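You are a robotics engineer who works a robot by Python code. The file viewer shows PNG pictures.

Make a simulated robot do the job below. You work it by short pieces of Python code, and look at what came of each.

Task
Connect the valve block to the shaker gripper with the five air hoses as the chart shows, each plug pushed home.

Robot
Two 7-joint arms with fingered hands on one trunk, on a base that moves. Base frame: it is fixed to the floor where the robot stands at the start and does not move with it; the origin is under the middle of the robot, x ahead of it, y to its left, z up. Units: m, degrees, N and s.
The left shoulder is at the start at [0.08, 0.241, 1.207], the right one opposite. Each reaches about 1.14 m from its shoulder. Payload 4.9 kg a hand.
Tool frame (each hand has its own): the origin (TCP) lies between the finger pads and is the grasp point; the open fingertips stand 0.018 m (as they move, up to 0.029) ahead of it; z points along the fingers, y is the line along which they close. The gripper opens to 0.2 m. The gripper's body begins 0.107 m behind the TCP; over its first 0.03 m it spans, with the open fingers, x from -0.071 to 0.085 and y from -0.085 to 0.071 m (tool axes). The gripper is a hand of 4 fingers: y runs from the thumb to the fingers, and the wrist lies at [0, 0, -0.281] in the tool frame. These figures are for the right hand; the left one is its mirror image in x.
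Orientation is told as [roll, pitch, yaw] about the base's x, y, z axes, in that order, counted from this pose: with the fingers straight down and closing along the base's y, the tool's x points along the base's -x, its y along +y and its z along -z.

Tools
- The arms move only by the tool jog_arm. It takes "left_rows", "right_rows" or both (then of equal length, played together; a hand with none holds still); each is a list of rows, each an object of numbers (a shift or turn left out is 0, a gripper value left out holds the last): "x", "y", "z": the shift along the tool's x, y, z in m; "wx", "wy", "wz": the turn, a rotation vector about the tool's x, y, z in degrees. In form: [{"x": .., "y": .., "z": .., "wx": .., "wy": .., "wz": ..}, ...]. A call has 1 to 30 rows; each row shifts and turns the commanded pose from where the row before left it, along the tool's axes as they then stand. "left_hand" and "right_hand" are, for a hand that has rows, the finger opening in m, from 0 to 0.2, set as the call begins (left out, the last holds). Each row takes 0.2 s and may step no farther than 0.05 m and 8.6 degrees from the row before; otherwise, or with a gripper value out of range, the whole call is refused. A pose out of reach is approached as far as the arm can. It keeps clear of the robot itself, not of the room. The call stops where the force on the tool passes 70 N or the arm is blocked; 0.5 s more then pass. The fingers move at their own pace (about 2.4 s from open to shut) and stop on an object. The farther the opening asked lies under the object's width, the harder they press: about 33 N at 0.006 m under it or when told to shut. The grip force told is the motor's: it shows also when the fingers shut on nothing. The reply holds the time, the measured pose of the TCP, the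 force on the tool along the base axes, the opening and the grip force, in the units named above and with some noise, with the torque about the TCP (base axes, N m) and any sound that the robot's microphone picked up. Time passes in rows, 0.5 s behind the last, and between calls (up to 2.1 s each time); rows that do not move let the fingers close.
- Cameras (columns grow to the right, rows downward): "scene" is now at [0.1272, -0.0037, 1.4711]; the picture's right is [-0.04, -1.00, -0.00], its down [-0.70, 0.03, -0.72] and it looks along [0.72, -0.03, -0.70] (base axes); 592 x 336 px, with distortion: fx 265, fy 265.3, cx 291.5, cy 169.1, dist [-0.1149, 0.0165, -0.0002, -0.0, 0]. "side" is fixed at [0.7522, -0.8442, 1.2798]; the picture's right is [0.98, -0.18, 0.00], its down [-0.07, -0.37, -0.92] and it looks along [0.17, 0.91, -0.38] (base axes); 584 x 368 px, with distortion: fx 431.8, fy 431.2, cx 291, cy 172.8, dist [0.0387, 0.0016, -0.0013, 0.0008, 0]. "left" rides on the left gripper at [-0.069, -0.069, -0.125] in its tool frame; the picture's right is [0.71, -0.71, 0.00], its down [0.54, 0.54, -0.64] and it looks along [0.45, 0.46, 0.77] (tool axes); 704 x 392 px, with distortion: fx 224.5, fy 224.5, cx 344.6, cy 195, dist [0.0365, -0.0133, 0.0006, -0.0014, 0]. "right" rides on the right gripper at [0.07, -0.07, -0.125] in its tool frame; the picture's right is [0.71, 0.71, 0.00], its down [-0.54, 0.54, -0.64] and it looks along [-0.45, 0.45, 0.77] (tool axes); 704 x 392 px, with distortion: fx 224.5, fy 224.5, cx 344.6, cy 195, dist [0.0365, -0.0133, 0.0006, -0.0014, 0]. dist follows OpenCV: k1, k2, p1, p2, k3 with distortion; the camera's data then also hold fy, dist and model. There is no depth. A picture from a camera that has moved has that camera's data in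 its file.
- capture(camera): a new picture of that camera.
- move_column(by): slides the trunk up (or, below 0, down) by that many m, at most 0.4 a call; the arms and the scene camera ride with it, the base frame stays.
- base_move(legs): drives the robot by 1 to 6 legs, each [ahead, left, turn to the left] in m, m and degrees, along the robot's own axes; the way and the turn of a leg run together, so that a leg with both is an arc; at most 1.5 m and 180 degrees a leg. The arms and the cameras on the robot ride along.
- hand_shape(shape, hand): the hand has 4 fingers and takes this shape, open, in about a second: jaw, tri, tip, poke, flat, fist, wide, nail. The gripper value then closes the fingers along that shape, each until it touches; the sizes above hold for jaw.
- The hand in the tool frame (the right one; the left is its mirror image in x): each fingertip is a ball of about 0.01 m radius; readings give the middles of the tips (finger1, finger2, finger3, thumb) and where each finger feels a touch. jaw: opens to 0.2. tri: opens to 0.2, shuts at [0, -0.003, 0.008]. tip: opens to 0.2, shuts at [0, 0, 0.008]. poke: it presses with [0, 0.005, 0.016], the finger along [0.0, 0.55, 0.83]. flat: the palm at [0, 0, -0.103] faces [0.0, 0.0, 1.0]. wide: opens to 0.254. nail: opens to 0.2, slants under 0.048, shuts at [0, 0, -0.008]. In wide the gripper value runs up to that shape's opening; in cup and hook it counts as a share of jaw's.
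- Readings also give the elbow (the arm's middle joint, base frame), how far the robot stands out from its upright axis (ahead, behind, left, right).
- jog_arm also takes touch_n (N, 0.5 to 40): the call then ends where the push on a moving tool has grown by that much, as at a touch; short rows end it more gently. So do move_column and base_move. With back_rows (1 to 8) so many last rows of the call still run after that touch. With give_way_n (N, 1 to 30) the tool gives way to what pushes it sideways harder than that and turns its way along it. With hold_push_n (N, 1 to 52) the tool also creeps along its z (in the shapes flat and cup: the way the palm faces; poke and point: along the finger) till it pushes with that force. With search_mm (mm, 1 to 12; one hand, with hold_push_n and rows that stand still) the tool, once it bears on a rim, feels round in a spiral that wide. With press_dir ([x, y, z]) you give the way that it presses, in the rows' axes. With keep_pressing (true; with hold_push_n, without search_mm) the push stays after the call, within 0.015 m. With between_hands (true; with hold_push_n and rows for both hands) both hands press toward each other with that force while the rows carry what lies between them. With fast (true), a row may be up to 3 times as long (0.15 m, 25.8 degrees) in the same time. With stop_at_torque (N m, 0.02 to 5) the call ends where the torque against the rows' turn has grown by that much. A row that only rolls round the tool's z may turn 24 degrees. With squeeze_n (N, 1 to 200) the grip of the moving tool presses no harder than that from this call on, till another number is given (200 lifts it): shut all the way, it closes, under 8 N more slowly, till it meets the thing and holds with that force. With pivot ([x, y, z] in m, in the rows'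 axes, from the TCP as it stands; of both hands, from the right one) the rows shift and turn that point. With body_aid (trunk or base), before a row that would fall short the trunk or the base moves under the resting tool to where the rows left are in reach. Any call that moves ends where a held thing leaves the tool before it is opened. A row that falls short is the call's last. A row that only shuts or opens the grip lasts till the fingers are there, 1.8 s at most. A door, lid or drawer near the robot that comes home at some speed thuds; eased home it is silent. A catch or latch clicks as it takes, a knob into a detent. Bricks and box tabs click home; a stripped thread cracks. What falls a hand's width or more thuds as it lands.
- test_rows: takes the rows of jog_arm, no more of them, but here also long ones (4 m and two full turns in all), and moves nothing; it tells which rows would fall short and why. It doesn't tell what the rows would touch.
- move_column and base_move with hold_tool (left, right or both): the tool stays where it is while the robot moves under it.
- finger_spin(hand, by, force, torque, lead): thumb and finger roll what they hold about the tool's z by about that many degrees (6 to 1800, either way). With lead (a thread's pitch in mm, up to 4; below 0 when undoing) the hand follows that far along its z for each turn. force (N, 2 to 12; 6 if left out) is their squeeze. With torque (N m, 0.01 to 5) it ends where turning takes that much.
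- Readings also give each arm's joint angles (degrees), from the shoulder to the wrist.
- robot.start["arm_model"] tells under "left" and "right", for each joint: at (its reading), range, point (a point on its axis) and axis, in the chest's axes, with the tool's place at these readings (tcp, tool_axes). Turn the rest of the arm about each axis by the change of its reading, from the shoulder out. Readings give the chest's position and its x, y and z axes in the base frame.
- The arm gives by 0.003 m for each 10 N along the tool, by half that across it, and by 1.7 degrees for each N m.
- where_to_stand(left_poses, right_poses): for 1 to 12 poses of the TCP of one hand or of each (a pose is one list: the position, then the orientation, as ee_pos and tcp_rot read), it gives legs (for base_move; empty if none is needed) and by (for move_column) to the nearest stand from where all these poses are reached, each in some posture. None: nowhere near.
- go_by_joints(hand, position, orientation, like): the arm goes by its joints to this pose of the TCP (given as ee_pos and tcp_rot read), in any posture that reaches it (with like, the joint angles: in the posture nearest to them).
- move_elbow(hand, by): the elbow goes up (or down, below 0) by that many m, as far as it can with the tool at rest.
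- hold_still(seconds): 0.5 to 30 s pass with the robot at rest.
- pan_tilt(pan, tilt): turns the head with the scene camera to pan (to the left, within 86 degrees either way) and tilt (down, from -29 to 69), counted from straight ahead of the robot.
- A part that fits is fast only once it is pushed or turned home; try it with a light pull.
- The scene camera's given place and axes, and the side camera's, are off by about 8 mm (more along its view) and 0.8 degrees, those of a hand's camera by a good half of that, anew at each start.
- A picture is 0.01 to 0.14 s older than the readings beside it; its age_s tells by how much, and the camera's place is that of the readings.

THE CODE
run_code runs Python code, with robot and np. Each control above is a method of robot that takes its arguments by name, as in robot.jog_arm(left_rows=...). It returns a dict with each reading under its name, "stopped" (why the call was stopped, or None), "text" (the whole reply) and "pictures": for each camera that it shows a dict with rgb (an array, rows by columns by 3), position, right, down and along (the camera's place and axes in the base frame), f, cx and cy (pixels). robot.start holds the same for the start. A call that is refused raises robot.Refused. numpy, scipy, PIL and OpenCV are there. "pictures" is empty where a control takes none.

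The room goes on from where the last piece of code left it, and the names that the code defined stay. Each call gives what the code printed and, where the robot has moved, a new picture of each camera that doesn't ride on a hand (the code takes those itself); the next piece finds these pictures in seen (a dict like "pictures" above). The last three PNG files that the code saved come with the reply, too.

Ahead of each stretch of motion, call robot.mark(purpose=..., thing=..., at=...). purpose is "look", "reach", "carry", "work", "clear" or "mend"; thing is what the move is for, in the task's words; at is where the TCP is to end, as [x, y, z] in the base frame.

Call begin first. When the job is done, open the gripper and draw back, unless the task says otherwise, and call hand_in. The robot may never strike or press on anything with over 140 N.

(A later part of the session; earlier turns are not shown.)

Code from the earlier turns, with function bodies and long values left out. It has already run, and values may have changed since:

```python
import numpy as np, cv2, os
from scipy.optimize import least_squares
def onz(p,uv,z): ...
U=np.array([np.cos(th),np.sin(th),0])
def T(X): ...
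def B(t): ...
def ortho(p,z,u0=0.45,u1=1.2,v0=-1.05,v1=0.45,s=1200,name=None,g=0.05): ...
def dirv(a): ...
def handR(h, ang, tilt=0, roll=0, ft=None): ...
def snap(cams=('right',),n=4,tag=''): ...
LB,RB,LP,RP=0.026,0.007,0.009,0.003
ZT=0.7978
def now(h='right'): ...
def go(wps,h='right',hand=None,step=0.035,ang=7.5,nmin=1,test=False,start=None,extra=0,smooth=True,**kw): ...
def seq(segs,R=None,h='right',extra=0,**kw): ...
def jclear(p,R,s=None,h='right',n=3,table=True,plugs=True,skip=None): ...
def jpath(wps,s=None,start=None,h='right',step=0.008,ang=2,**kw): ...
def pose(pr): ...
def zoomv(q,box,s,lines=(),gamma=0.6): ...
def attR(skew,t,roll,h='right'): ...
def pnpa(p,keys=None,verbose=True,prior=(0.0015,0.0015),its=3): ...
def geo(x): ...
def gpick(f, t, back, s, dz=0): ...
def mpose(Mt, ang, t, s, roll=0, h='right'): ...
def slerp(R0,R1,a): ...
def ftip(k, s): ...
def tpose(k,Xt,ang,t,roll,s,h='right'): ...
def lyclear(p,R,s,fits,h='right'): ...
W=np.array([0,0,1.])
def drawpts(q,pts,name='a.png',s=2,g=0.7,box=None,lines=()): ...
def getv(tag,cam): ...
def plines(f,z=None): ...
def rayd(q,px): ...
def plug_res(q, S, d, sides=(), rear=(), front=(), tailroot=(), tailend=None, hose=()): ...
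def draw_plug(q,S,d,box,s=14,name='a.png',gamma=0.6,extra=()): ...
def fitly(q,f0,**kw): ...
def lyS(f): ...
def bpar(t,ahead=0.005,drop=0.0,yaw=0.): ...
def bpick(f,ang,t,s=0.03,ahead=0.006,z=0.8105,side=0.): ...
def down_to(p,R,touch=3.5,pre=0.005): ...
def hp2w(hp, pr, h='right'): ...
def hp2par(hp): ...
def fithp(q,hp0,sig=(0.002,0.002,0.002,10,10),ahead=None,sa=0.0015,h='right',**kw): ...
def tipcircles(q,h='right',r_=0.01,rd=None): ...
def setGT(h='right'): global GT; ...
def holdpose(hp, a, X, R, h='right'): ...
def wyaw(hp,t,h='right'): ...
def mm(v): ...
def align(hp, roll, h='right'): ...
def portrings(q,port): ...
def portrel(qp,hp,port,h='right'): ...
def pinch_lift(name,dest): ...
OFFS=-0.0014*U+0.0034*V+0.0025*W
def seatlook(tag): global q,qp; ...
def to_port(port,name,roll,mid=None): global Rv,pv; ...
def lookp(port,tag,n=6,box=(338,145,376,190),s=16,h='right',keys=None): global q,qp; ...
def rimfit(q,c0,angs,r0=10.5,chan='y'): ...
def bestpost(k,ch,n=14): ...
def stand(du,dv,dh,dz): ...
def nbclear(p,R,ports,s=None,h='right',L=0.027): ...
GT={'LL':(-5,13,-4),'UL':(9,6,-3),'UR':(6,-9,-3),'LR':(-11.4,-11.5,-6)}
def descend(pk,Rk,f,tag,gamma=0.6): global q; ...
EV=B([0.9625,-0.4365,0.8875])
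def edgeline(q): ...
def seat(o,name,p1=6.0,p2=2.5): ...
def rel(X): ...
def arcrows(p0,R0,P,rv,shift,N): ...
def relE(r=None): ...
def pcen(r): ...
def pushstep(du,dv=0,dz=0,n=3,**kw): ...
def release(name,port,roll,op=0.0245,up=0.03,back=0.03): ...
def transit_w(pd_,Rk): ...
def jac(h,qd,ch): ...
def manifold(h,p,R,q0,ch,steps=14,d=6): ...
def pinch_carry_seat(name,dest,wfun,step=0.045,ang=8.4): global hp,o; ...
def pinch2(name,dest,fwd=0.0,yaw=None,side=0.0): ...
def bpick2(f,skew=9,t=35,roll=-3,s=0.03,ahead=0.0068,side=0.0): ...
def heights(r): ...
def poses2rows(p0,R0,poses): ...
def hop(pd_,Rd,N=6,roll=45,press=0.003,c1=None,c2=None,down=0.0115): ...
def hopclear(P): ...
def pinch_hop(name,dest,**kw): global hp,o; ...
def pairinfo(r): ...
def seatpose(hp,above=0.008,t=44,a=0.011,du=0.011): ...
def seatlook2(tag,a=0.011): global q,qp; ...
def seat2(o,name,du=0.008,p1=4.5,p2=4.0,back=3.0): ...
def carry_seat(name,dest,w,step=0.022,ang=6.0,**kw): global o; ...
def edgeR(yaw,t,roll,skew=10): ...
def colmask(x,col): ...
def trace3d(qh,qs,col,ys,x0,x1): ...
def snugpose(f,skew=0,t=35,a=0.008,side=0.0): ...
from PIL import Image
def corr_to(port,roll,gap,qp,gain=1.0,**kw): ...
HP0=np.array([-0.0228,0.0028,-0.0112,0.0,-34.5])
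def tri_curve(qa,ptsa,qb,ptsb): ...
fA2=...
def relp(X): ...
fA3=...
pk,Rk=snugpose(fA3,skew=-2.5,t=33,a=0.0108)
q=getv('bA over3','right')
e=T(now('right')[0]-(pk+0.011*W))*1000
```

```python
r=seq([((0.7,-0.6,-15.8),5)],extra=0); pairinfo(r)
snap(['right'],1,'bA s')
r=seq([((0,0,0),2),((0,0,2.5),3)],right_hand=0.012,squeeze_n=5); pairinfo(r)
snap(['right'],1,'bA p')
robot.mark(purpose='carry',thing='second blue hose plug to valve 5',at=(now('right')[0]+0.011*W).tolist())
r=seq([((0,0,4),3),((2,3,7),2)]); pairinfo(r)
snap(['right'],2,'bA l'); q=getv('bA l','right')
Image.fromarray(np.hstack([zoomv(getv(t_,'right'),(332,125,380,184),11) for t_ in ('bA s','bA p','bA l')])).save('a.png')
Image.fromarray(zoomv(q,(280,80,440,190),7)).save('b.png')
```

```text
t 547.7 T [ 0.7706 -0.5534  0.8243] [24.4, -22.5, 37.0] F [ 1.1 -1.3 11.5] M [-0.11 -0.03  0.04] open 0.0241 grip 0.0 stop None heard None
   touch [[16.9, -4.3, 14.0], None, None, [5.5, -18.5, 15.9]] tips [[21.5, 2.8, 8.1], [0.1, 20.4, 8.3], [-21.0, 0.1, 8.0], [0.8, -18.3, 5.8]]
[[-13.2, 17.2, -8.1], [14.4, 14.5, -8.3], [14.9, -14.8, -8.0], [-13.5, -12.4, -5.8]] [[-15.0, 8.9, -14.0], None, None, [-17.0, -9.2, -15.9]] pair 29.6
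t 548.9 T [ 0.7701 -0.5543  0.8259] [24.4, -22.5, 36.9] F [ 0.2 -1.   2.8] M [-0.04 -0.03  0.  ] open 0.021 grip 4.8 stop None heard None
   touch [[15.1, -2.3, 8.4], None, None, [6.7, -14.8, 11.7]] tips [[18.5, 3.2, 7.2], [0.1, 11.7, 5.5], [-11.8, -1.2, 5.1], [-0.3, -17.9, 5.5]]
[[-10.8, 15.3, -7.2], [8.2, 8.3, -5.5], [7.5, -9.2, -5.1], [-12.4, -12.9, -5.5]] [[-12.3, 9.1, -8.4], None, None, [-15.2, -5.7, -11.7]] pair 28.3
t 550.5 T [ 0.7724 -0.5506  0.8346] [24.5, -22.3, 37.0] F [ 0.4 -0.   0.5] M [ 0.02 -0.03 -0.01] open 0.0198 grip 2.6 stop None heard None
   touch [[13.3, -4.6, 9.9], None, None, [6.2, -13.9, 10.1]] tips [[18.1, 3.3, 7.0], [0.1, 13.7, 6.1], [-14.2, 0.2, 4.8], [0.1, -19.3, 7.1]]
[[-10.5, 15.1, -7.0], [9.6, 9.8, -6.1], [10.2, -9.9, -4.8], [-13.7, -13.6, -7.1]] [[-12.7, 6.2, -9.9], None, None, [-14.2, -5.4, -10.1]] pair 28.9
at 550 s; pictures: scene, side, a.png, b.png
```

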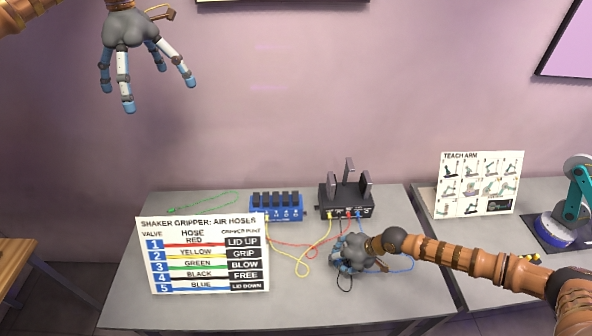

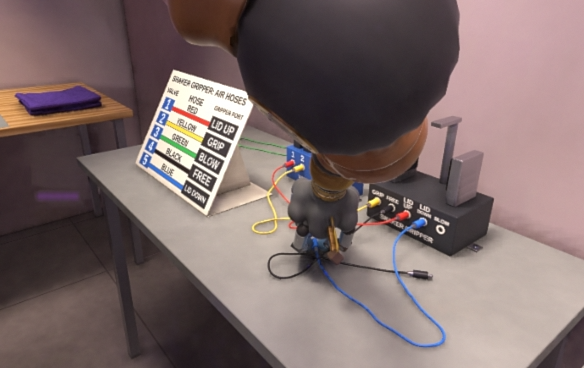

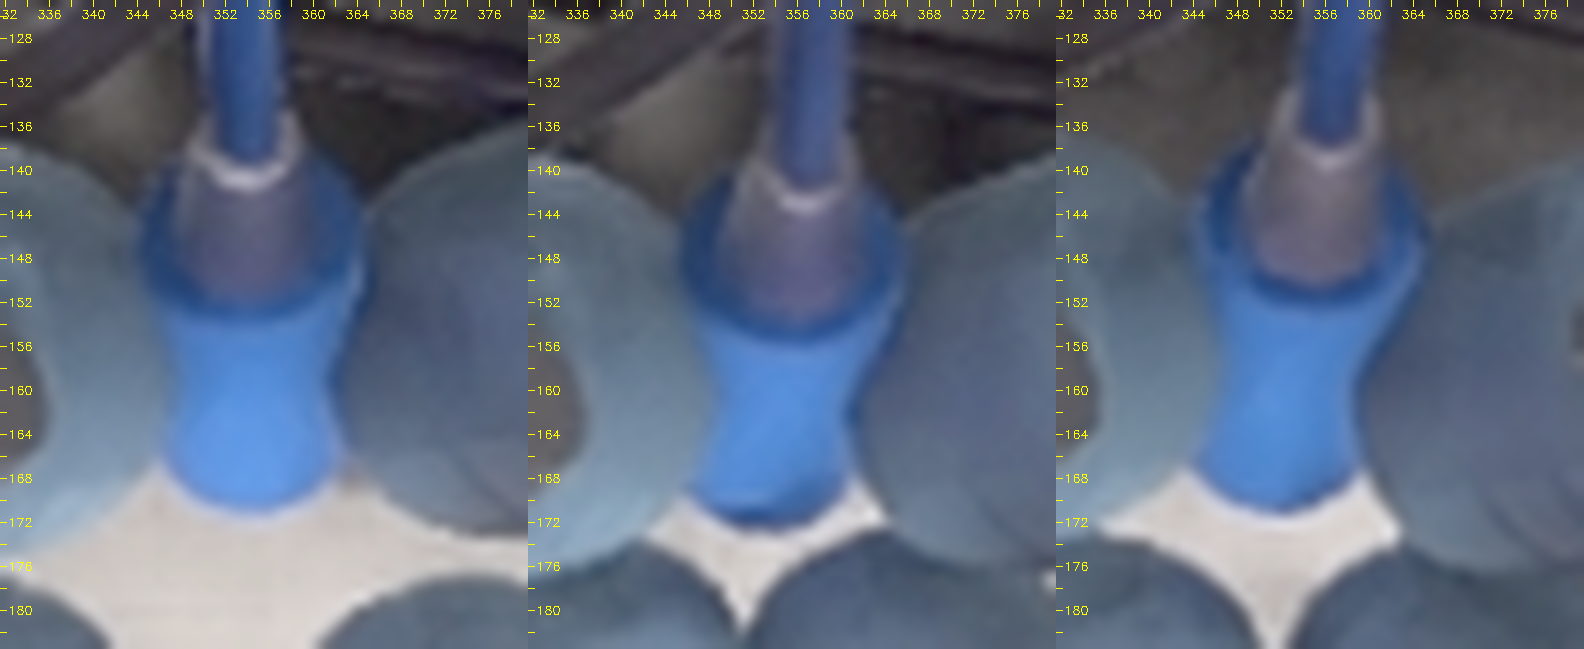

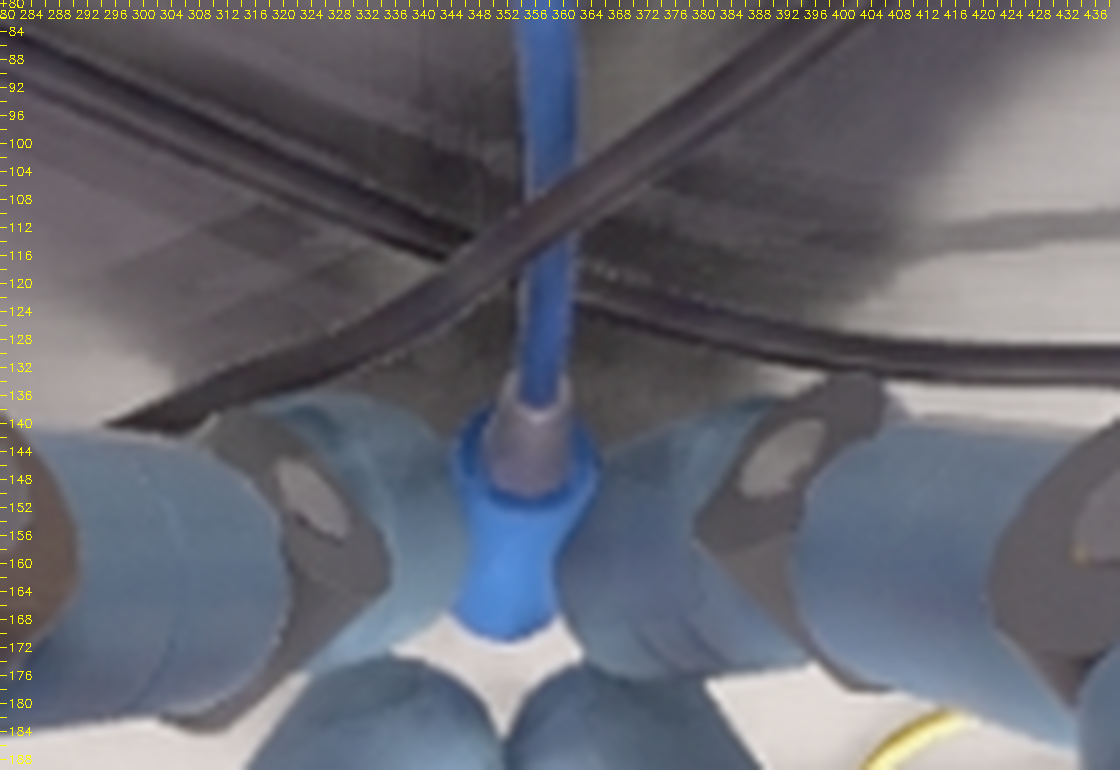

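```python
setGT()
hp=fithp(q,HP0,ahead=0.009,sa=0.003,rear=[(344.3,144.5),(364.8,145.5),(347,138.8),(349,151),(355,152.9),(360.5,151.3)],front=[(346,169.3),(351,171.3),(356.5,170)])
E0=EV.copy()
w=[(B([0.785,-0.535,0.850]),handR('right',55,42)),(B([0.805,-0.515,0.872]),handR('right',50,52))]
print(jpath(w,None))
r=go(w,step=0.012,ang=4); pairinfo(r)
snap(['right','side'],2,'bA f1'); q=getv('bA f1','right')
Image.fromarray(np.hstack([zoomv(getv(t_,'right'),(332,125,380,184),11) for t_ in ('bA l','bA f1')])).save('a.png')
Image.fromarray(cv2.resize(q['rgb'],None,fx=2,fy=2,interpolation=cv2.INTER_CUBIC)).save('b.png')
```

```text
hp [-24.6   1.6 -11.8  -3.3 -27.4] sd [1.  0.2 1.7 1.2 0.8] | pinch ahead of shoulder 9.0, axis below tip line 10.0 | world yaw 55.4 pitch 5.2 rms 0.15
[(13.3, 'table', 'LR2', 0.09), (99.7, 'plugG1', 'UR1', 1.0), (110.9, 'plugG2', 'LR1', 1.0), (121.6, 'plugG3', 'LR0', 1.0), (124.9, 'base', 'UR1', 1.0)]
t 552.2 stop None | T [ 0.8069 -0.5124  0.873 ] rpy [42.5, -34.0, 20.0] F [-0.1  0.7  0. ] M [-0.02 -0.01  0.  ] open 0.0198 grip 3.5 q [76.0, 53.4, -123.2, 100.4, 60.7, -19.4, -63.6] elb [ 0.37 -0.92  1.21] {'right_touch': [[0.0138, -0.0045, 0.0101], None, None, [0.0062, -0.0146, 0.0105]], "right joints allow a turn about the tool's z of": [270.0, -260.0]}
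 settled [ 0.8051 -0.5123  0.8729] err [0.1 2.7 0.9] [ 0.3  -0.22  0.18]
[[-11.7, 14.1, -6.8], [9.6, 9.8, -6.1], [10.2, -9.9, -4.8], [-13.7, -13.6, -7.1]] [[-12.9, 6.6, -10.1], None, None, [-14.7, -5.9, -10.5]] pair 27.7
at 552 s; pictures: scene, side, a.png, b.png
```

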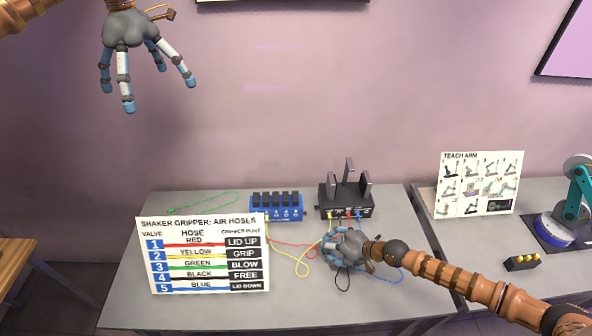

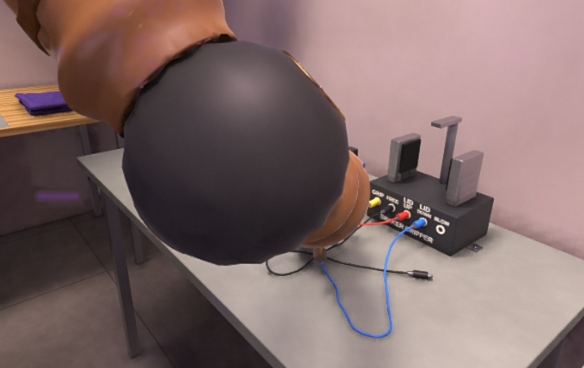

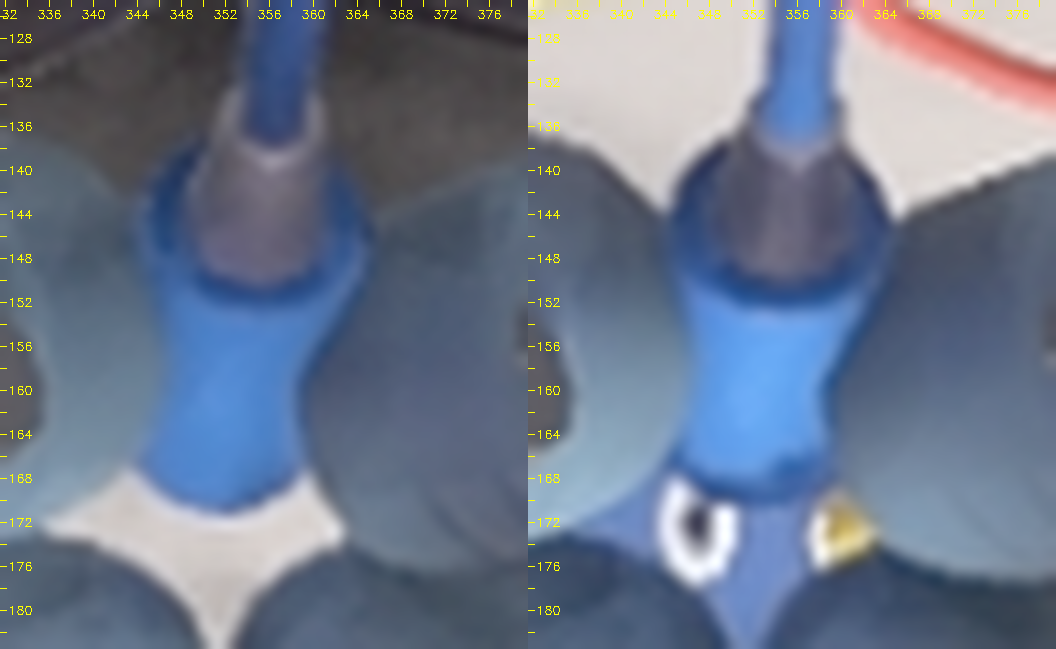

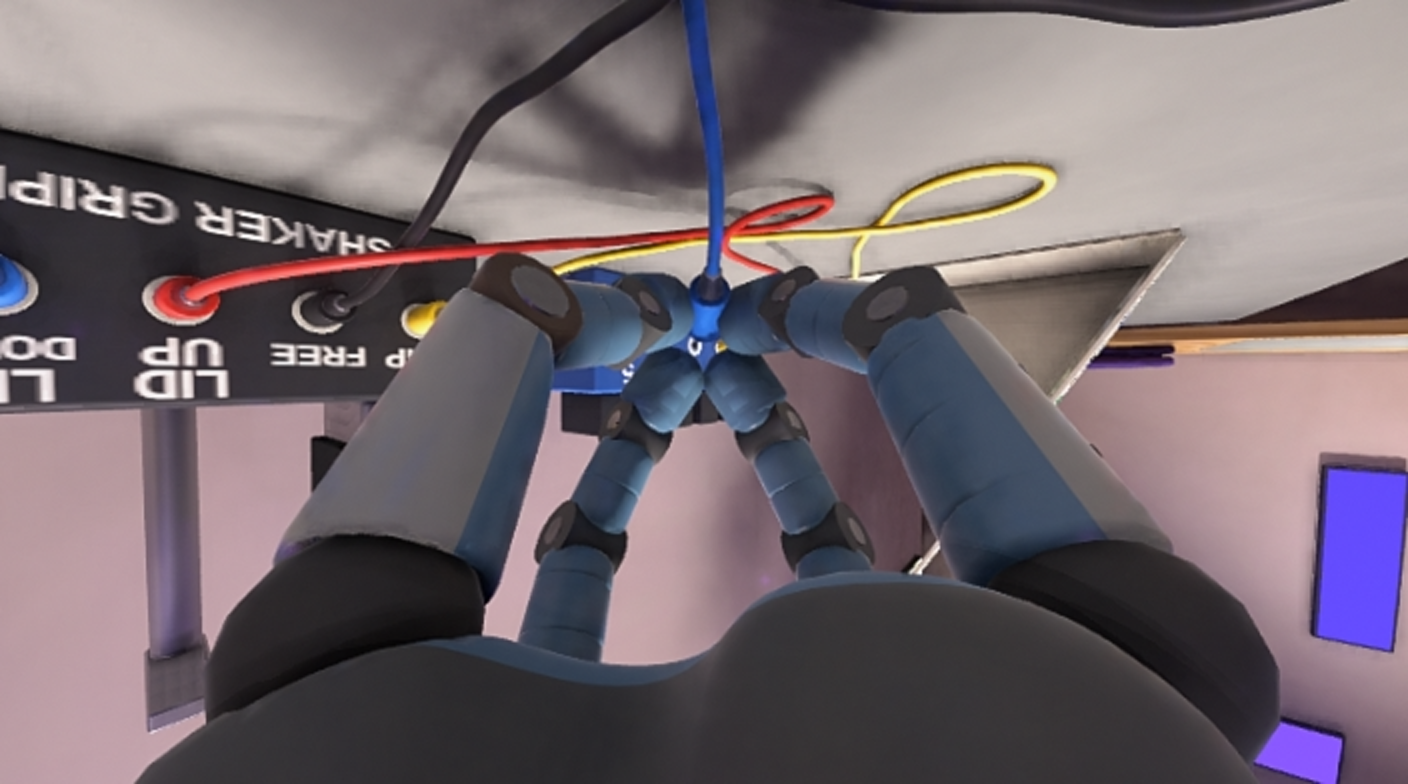

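```python
setGT()
hp=fithp(q,hp,ahead=0.009,sa=0.003,rear=[(344.3,144.5),(364.7,145.5),(347.3,138.3),(361.5,138.6),(349,151),(355,152.7),(360.5,151.2)],front=[(346,168.2),(352,170.3),(357,169.3)])
ps,Rs_=seatpose(hp,above=0.009,t=47,a=0.011,du=0.011); print(T(ps))
w=[(B([0.860,-0.484,0.898]),attR(32,51,9)),(B([0.925,-0.466,0.917]),attR(11,48,34)),(ps,Rs_)]
print(jpath(w,None))
robot.mark(purpose='carry',thing='second blue hose plug to valve 5, by way of the block edge',at=ps.tolist())
r=go(w,step=0.014,ang=4.5); pairinfo(r)
o=seatlook2('bA seat pre')
Image.fromarray(cv2.resize(q['rgb'],None,fx=2,fy=2,interpolation=cv2.INTER_CUBIC)).save('b.png')
```

```text
hp [-24.5   1.6 -12.3  -2.2 -28.8] sd [0.8 0.2 1.5 1.1 0.8] | pinch ahead of shoulder 7.8, axis below tip line 10.4 | world yaw 48.0 pitch 23.6 rms 0.15
[ 0.9694 -0.4615  0.9166]
[(14.2, 'sol5', 'LL2', 1.0), (14.8, 'valve', 'LR2', 1.0), (20.5, 'jawL', 'UR0', 1.0), (23.9, 'base', 'UR1', 1.0), (32.8, 'padL', 'UR0', 1.0)]
t 555.7 stop stopped in row 16 (right hand): the held thing left the tool; the commanded pose is now the measured one | T [ 0.938  -0.4617  0.9159] rpy [62.0, -2.3, -26.5] F [-0.4 -0.7 -0.2] M [0.   0.01 0.02] open 0.0154 grip 5.3 q [72.0, 19.0, -89.9, 92.9, 43.0, -33.7, -30.0] elb [ 0.33 -0.72  1.07] {"right joints allow a turn about the tool's z of": [220.0, -310.0], 'heard': 'thud', 'stopped in row 16 (right hand)': 'the held thing left the tool; the commanded pose is now the measured one'}
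 settled [ 0.936  -0.4618  0.9177] err [-33.4  -0.3   1.1] [-7.95 -4.85  4.35]
[[-8.6, 9.3, -5.9], [9.2, 8.6, -5.8], [8.1, -9.1, -5.7], [-11.0, -10.2, -6.4]] [] pair 19.7
arcs {'V3': 48, 'V4': 48, 'V5': 48} shift [-0.6  2.5 -2.8] [-0.03 -0.07  0.29] rms mm 0.07 radii 9.18 4.97
pinch u -0.0229 above 0.0100 lateral -0.0025
at 556 s; pictures: scene, side, a.png, b.png
```

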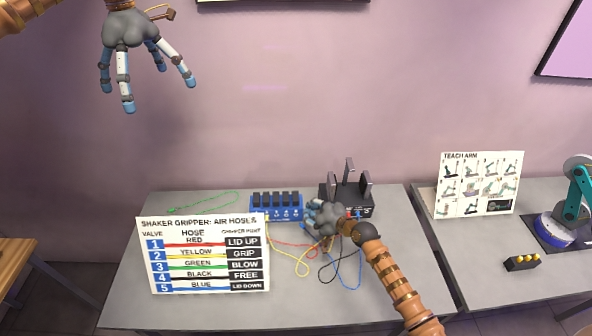

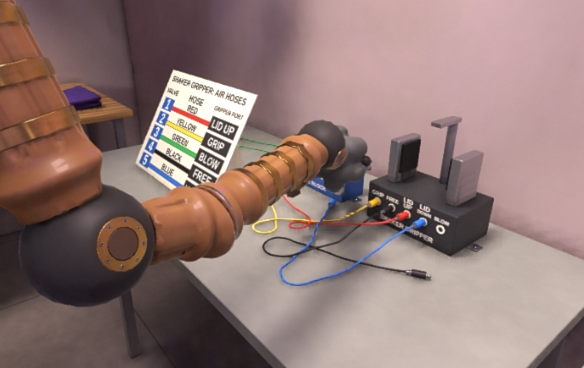

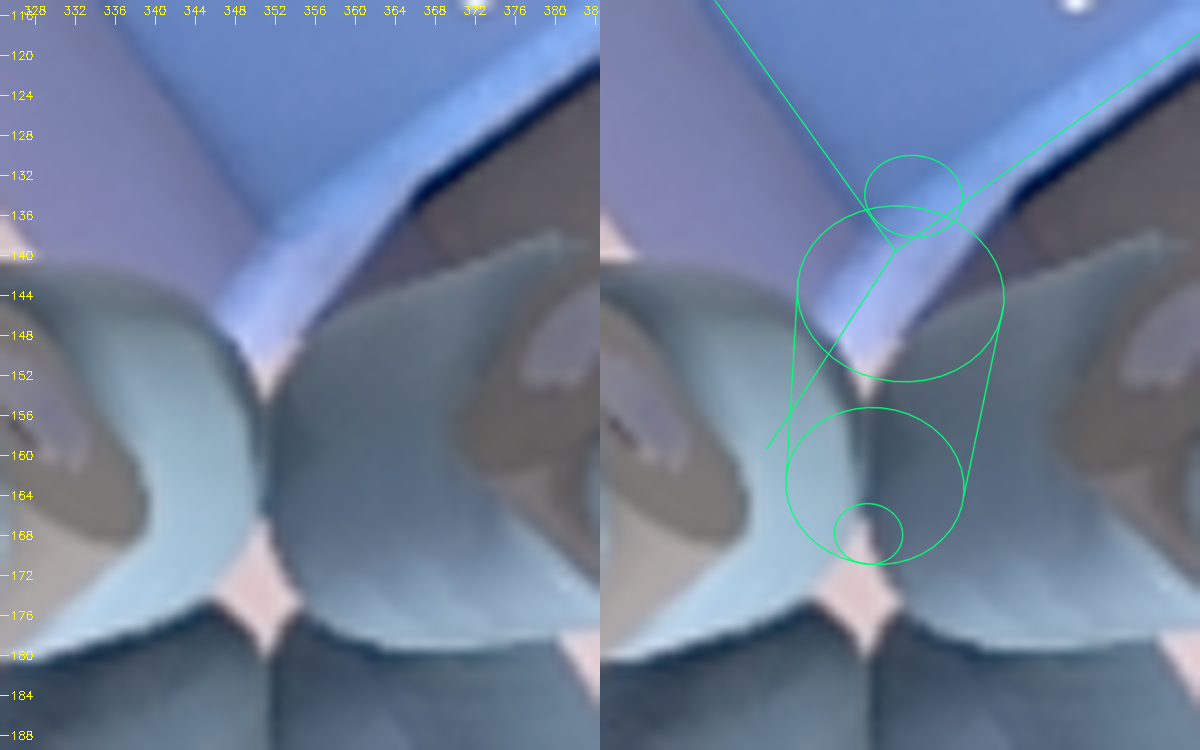

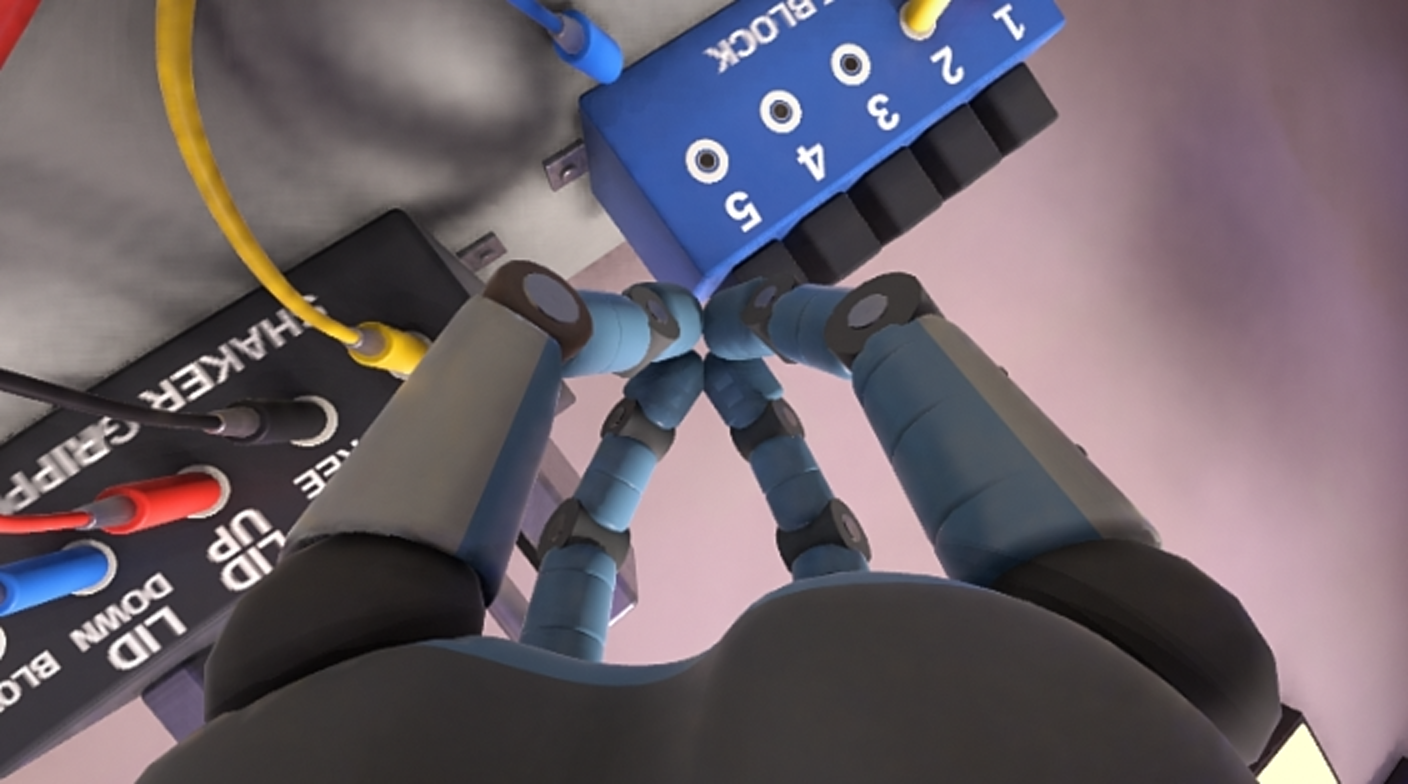

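```python
snap(['right','side','scene'],4,'bA lost'); q=getv('bA lost','right'); qp=pnpa(q)[0]
Image.fromarray(zoomv(q,(240,0,340,70),12)).save('a.png')
Image.fromarray(zoomv(getv('bA lost','side'),(240,160,460,310),6)).save('b.png')
Image.fromarray(zoomv(getv('bA lost','scene'),(250,190,400,305),8)).save('c.png')
for px in [(285,18),(303,33)]: print(T(onz(qp,px,ZT+RB)))
```

```text
arcs {'V3': 48, 'V4': 48, 'V5': 48} shift [-0.6  2.5 -2.8] [-0.03 -0.07  0.29] rms mm 0.07 radii 9.18 4.97
[ 0.9256 -0.4391  0.8048]
[ 0.9465 -0.426   0.8048]
at 556 s; pictures: a.png, b.png, c.png
```

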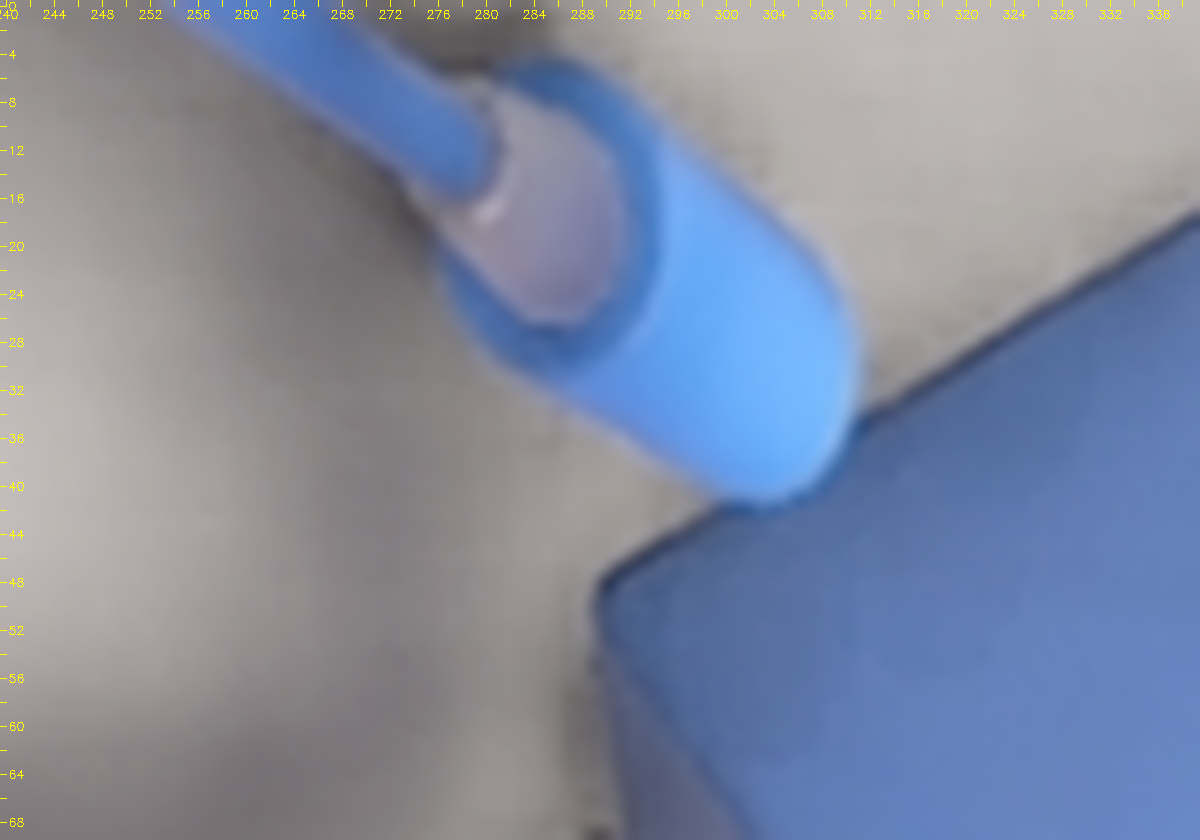

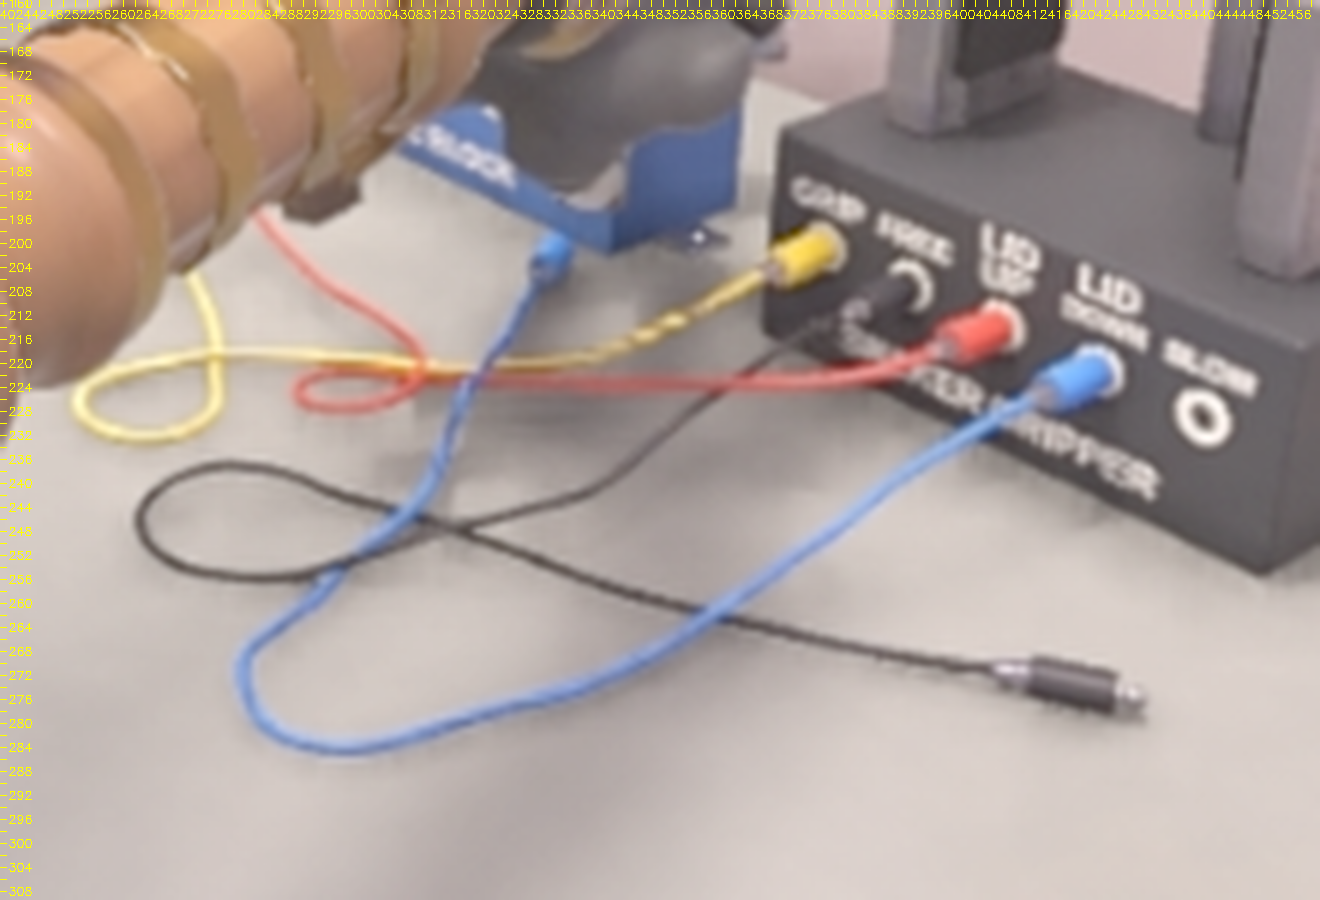

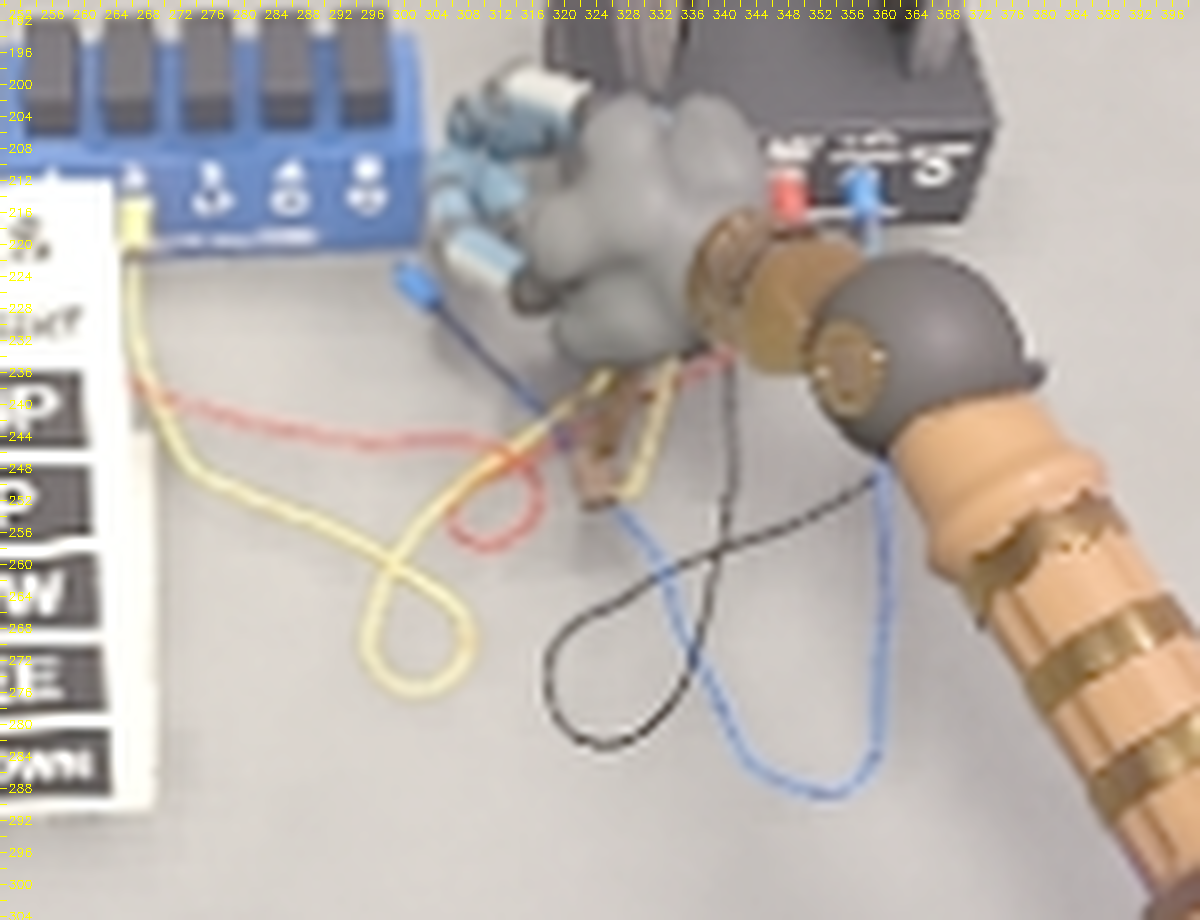

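```python
kw=dict(rear=[(276,21),(280,29),(287,30.5),(292.5,26),(294.6,18),(291,7),(285,4.2)],sides=[(299,14),(304,18.7),(290,35.2),(296,38.8)],front=[(310.8,30),(308.5,38),(304,41.8)])
fA4=fitly(qp,(0.936,-0.4325,33),**kw)
def Ff(x):
    d=dirv(x[2]*1000)*np.cos(x[3]*20)+W*np.sin(x[3]*20); C=B([x[0],x[1],ZT+RB+abs(np.sin(x[3]*20))*LB/2])
    return plug_res(qp,C-d*LB/2,d,tailend=(277,11),**kw)
o_=least_squares(Ff,[fA4[0],fA4[1],fA4[2]/1000,-0.003],x_scale=0.001); print(o_.x[:2],o_.x[2]*1000,np.degrees(o_.x[3]*20),np.round(o_.fun,2))
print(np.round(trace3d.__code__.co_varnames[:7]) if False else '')
qd=getv('bA lost','side'); qs=getv('bA lost','scene')
C=tri_curve(qs,[(306,229.5),(311,234.5),(316,239.5),(328,254),(333,262)],qd,[(330,204),(326,212),(321,220),(316,229),(313,238),(308,245),(300,252),(293,258)])
print(np.round(C,4))
GT0=dict(GT)
GT={'LL':(-12.2,12.4,-8.0),'UL':(12,12,-8.0),'UR':(12,-12.2,-8.0),'LR':(-12.2,-12.4,-8.0)}
for t in (35,40,45):
    for sk in (-25,-15,-5,5,15):
        pk,Rk=bpick2(fA4,skew=sk,t=t,roll=0,s=0.016,ahead=0.007); pk=pk+0.005*W+OFFS*[1,1,0]
        print(t,sk,jclear(pk,Rk,None,n=3))
```

```text
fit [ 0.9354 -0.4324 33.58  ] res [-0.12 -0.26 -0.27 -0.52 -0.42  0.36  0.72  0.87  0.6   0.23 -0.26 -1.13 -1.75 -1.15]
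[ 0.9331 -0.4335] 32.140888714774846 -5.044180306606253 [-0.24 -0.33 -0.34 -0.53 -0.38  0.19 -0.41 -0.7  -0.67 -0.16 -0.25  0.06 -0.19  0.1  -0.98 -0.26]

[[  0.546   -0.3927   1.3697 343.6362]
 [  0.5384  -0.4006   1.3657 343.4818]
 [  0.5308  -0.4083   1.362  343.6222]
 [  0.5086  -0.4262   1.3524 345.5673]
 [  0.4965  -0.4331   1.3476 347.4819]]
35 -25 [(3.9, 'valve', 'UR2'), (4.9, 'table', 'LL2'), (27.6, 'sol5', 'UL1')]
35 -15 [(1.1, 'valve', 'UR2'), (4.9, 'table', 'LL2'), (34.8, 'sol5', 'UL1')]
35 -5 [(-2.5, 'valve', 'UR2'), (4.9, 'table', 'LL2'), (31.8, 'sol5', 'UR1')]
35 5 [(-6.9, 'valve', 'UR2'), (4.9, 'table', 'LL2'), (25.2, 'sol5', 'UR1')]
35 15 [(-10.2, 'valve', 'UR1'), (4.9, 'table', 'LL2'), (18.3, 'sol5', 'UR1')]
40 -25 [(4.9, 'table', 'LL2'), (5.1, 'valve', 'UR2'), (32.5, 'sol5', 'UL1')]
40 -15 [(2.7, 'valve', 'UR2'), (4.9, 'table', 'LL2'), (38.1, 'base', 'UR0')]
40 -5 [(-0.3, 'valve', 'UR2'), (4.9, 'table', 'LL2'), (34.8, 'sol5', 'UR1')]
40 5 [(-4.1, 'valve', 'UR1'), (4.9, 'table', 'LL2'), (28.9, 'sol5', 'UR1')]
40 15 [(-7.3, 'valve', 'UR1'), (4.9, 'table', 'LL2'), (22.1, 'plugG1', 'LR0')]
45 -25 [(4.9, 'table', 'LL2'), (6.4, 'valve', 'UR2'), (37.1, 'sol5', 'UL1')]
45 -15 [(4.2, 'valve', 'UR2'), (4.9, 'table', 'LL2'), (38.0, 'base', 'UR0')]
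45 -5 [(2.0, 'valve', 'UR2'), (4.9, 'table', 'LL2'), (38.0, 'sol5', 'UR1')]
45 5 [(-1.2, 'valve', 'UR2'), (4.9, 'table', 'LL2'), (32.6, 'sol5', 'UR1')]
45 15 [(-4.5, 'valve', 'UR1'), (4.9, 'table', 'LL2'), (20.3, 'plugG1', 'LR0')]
at 556 s; pictures: none, as the robot has not moved
```

```python
fA4=(0.9338,-0.4333,32.5)
pk,Rk=bpick2(fA4,skew=-12,t=41,roll=0,s=0.016,ahead=0.007); pk=pk+0.007*W+OFFS*[1,1,0]
print(T(pk),jclear(pk,Rk,None,n=3))
p1,R1=now('right')
w=[(B([0.922,-0.452,0.893]),attR(14,44,18)),(pk+0.017*W-0.004*U,Rk)]
print(jpath(w,None))
fE=(0.892,-0.410,60.0)
pe,Re=bpick2(fE,skew=-2,t=37,roll=0,s=0.016,ahead=0.007); pe=pe+0.005*W+OFFS*[1,1,0]
print(T(pe),jpath([(pk+0.45*(pe-pk),slerp(Rk,Re,0.35)),(pe,Re)],None,start=(pk,Rk)))
GT={'LL':(-14.7,14.7,-8.0),'UL':(14.7,14.7,-8.0),'UR':(14.7,-14.7,-8.0),'LR':(-14.7,-14.7,-8.0)}
pp_,Rp_=snugpose(fE,a=0.0105); print(jclear(pp_+OFFS*[1,1,0],Rp_,None,n=4))
GT={'LL':(-12.2,12.4,-8.0),'UL':(12,12,-8.0),'UR':(12,-12.2,-8.0),'LR':(-12.2,-12.4,-8.0)}
go(w,test=True)
ortho(getv('bA lost','scene'),ZT+0.008,0.70,1.02,-0.62,-0.22,2800,'b.png',g=0.02);
```

```text
[ 0.93   -0.4321  0.8314] [(4.4, 'valve', 'UR2'), (6.9, 'table', 'LL2'), (38.2, 'base', 'UR0')]
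[(8.2, 'valve', 'UR2', 1.0), (23.9, 'table', 'LL2', 1.0), (33.1, 'sol5', 'UL2', 0.05), (33.9, 'base', 'UR1', 0.05), (44.2, 'sol4', 'UL1', 1.0)]
[ 0.8896 -0.4086  0.8291] [(4.9, 'table', 'LL2', 0.89), (6.0, 'valve', 'UR2', 0.05), (33.7, 'sol5', 'UR0', 0.79), (41.1, 'base', 'UR0', 0.05), (47.8, 'sol4', 'UL1', 0.05)]
[(-0.2, 'table', 'LL2'), (14.9, 'valve', 'UR0'), (28.6, 'sol5', 'UR0'), (41.6, 'sol4', 'UR0')]
7 every row is in reach
right fingertips at the last pose, as now bent (base frame): [[1.013, 0.064, 0.836], [1.021, 0.073, 0.847], [1.034, 0.062, 0.847], [1.026, 0.05, 0.835]]
at 556 s; pictures: scene, side, b.png
```

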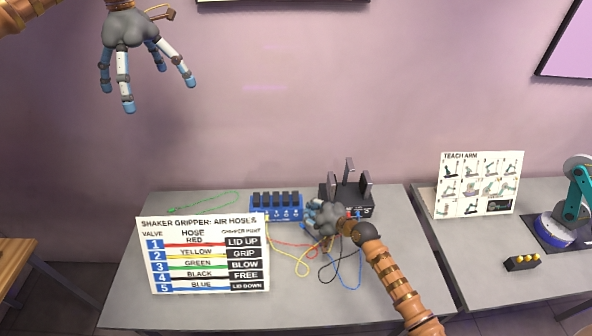

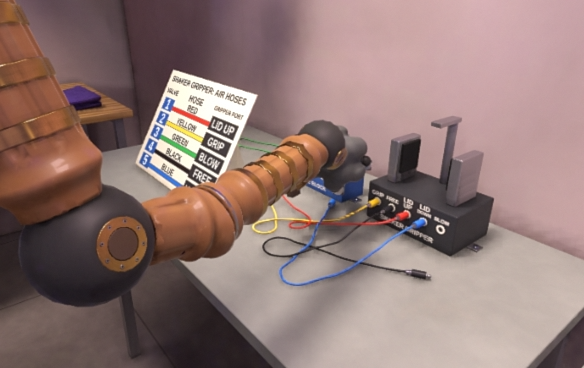

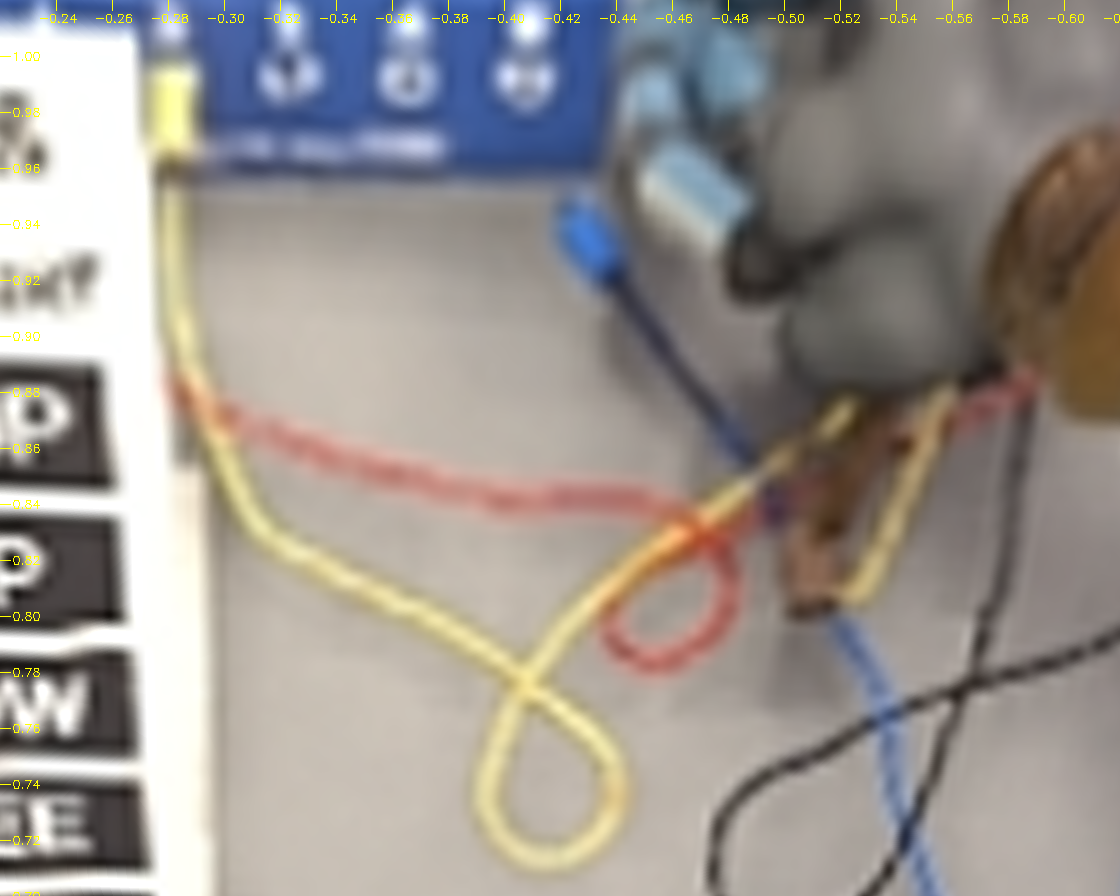

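```python
robot.mark(purpose='mend',thing='second blue hose plug, to be slid away from the valve block',at=pk.tolist())
r=go(w,hand=0.016,step=0.02,ang=7,squeeze_n=14,touch_n=6)
snap(['right'],3,'bA over4'); q=getv('bA over4','right'); qp=pnpa(q)[0]
draw_plug(qp,*lyS(fA4),(320,90,390,165),s=10)
```

```text
t 560.0 stop None | T [ 0.9263 -0.4313  0.8441] rpy [31.3, -27.7, -3.9] F [ 0.5 -0.1 -0.1] M [ 0.   -0.01 -0.05] open 0.0166 grip 0.1 q [50.7, 25.3, -85.8, 89.2, 12.6, -51.6, -26.0] elb [ 0.4  -0.72  1.09] {"right joints allow a turn about the tool's z of": [220.0, -250.0]}
 settled [ 0.9244 -0.4317  0.8449] err [-1.7  0.4 -3.5] [-0.11  0.13  0.  ]
arcs {'V3': 24, 'V4': 39, 'V5': 6} shift [-1.1  2.4 -4.2] [-0.01 -0.    0.14] rms mm 0.18 radii 9.14 4.87
at 560 s; pictures: scene, side, a.png
```

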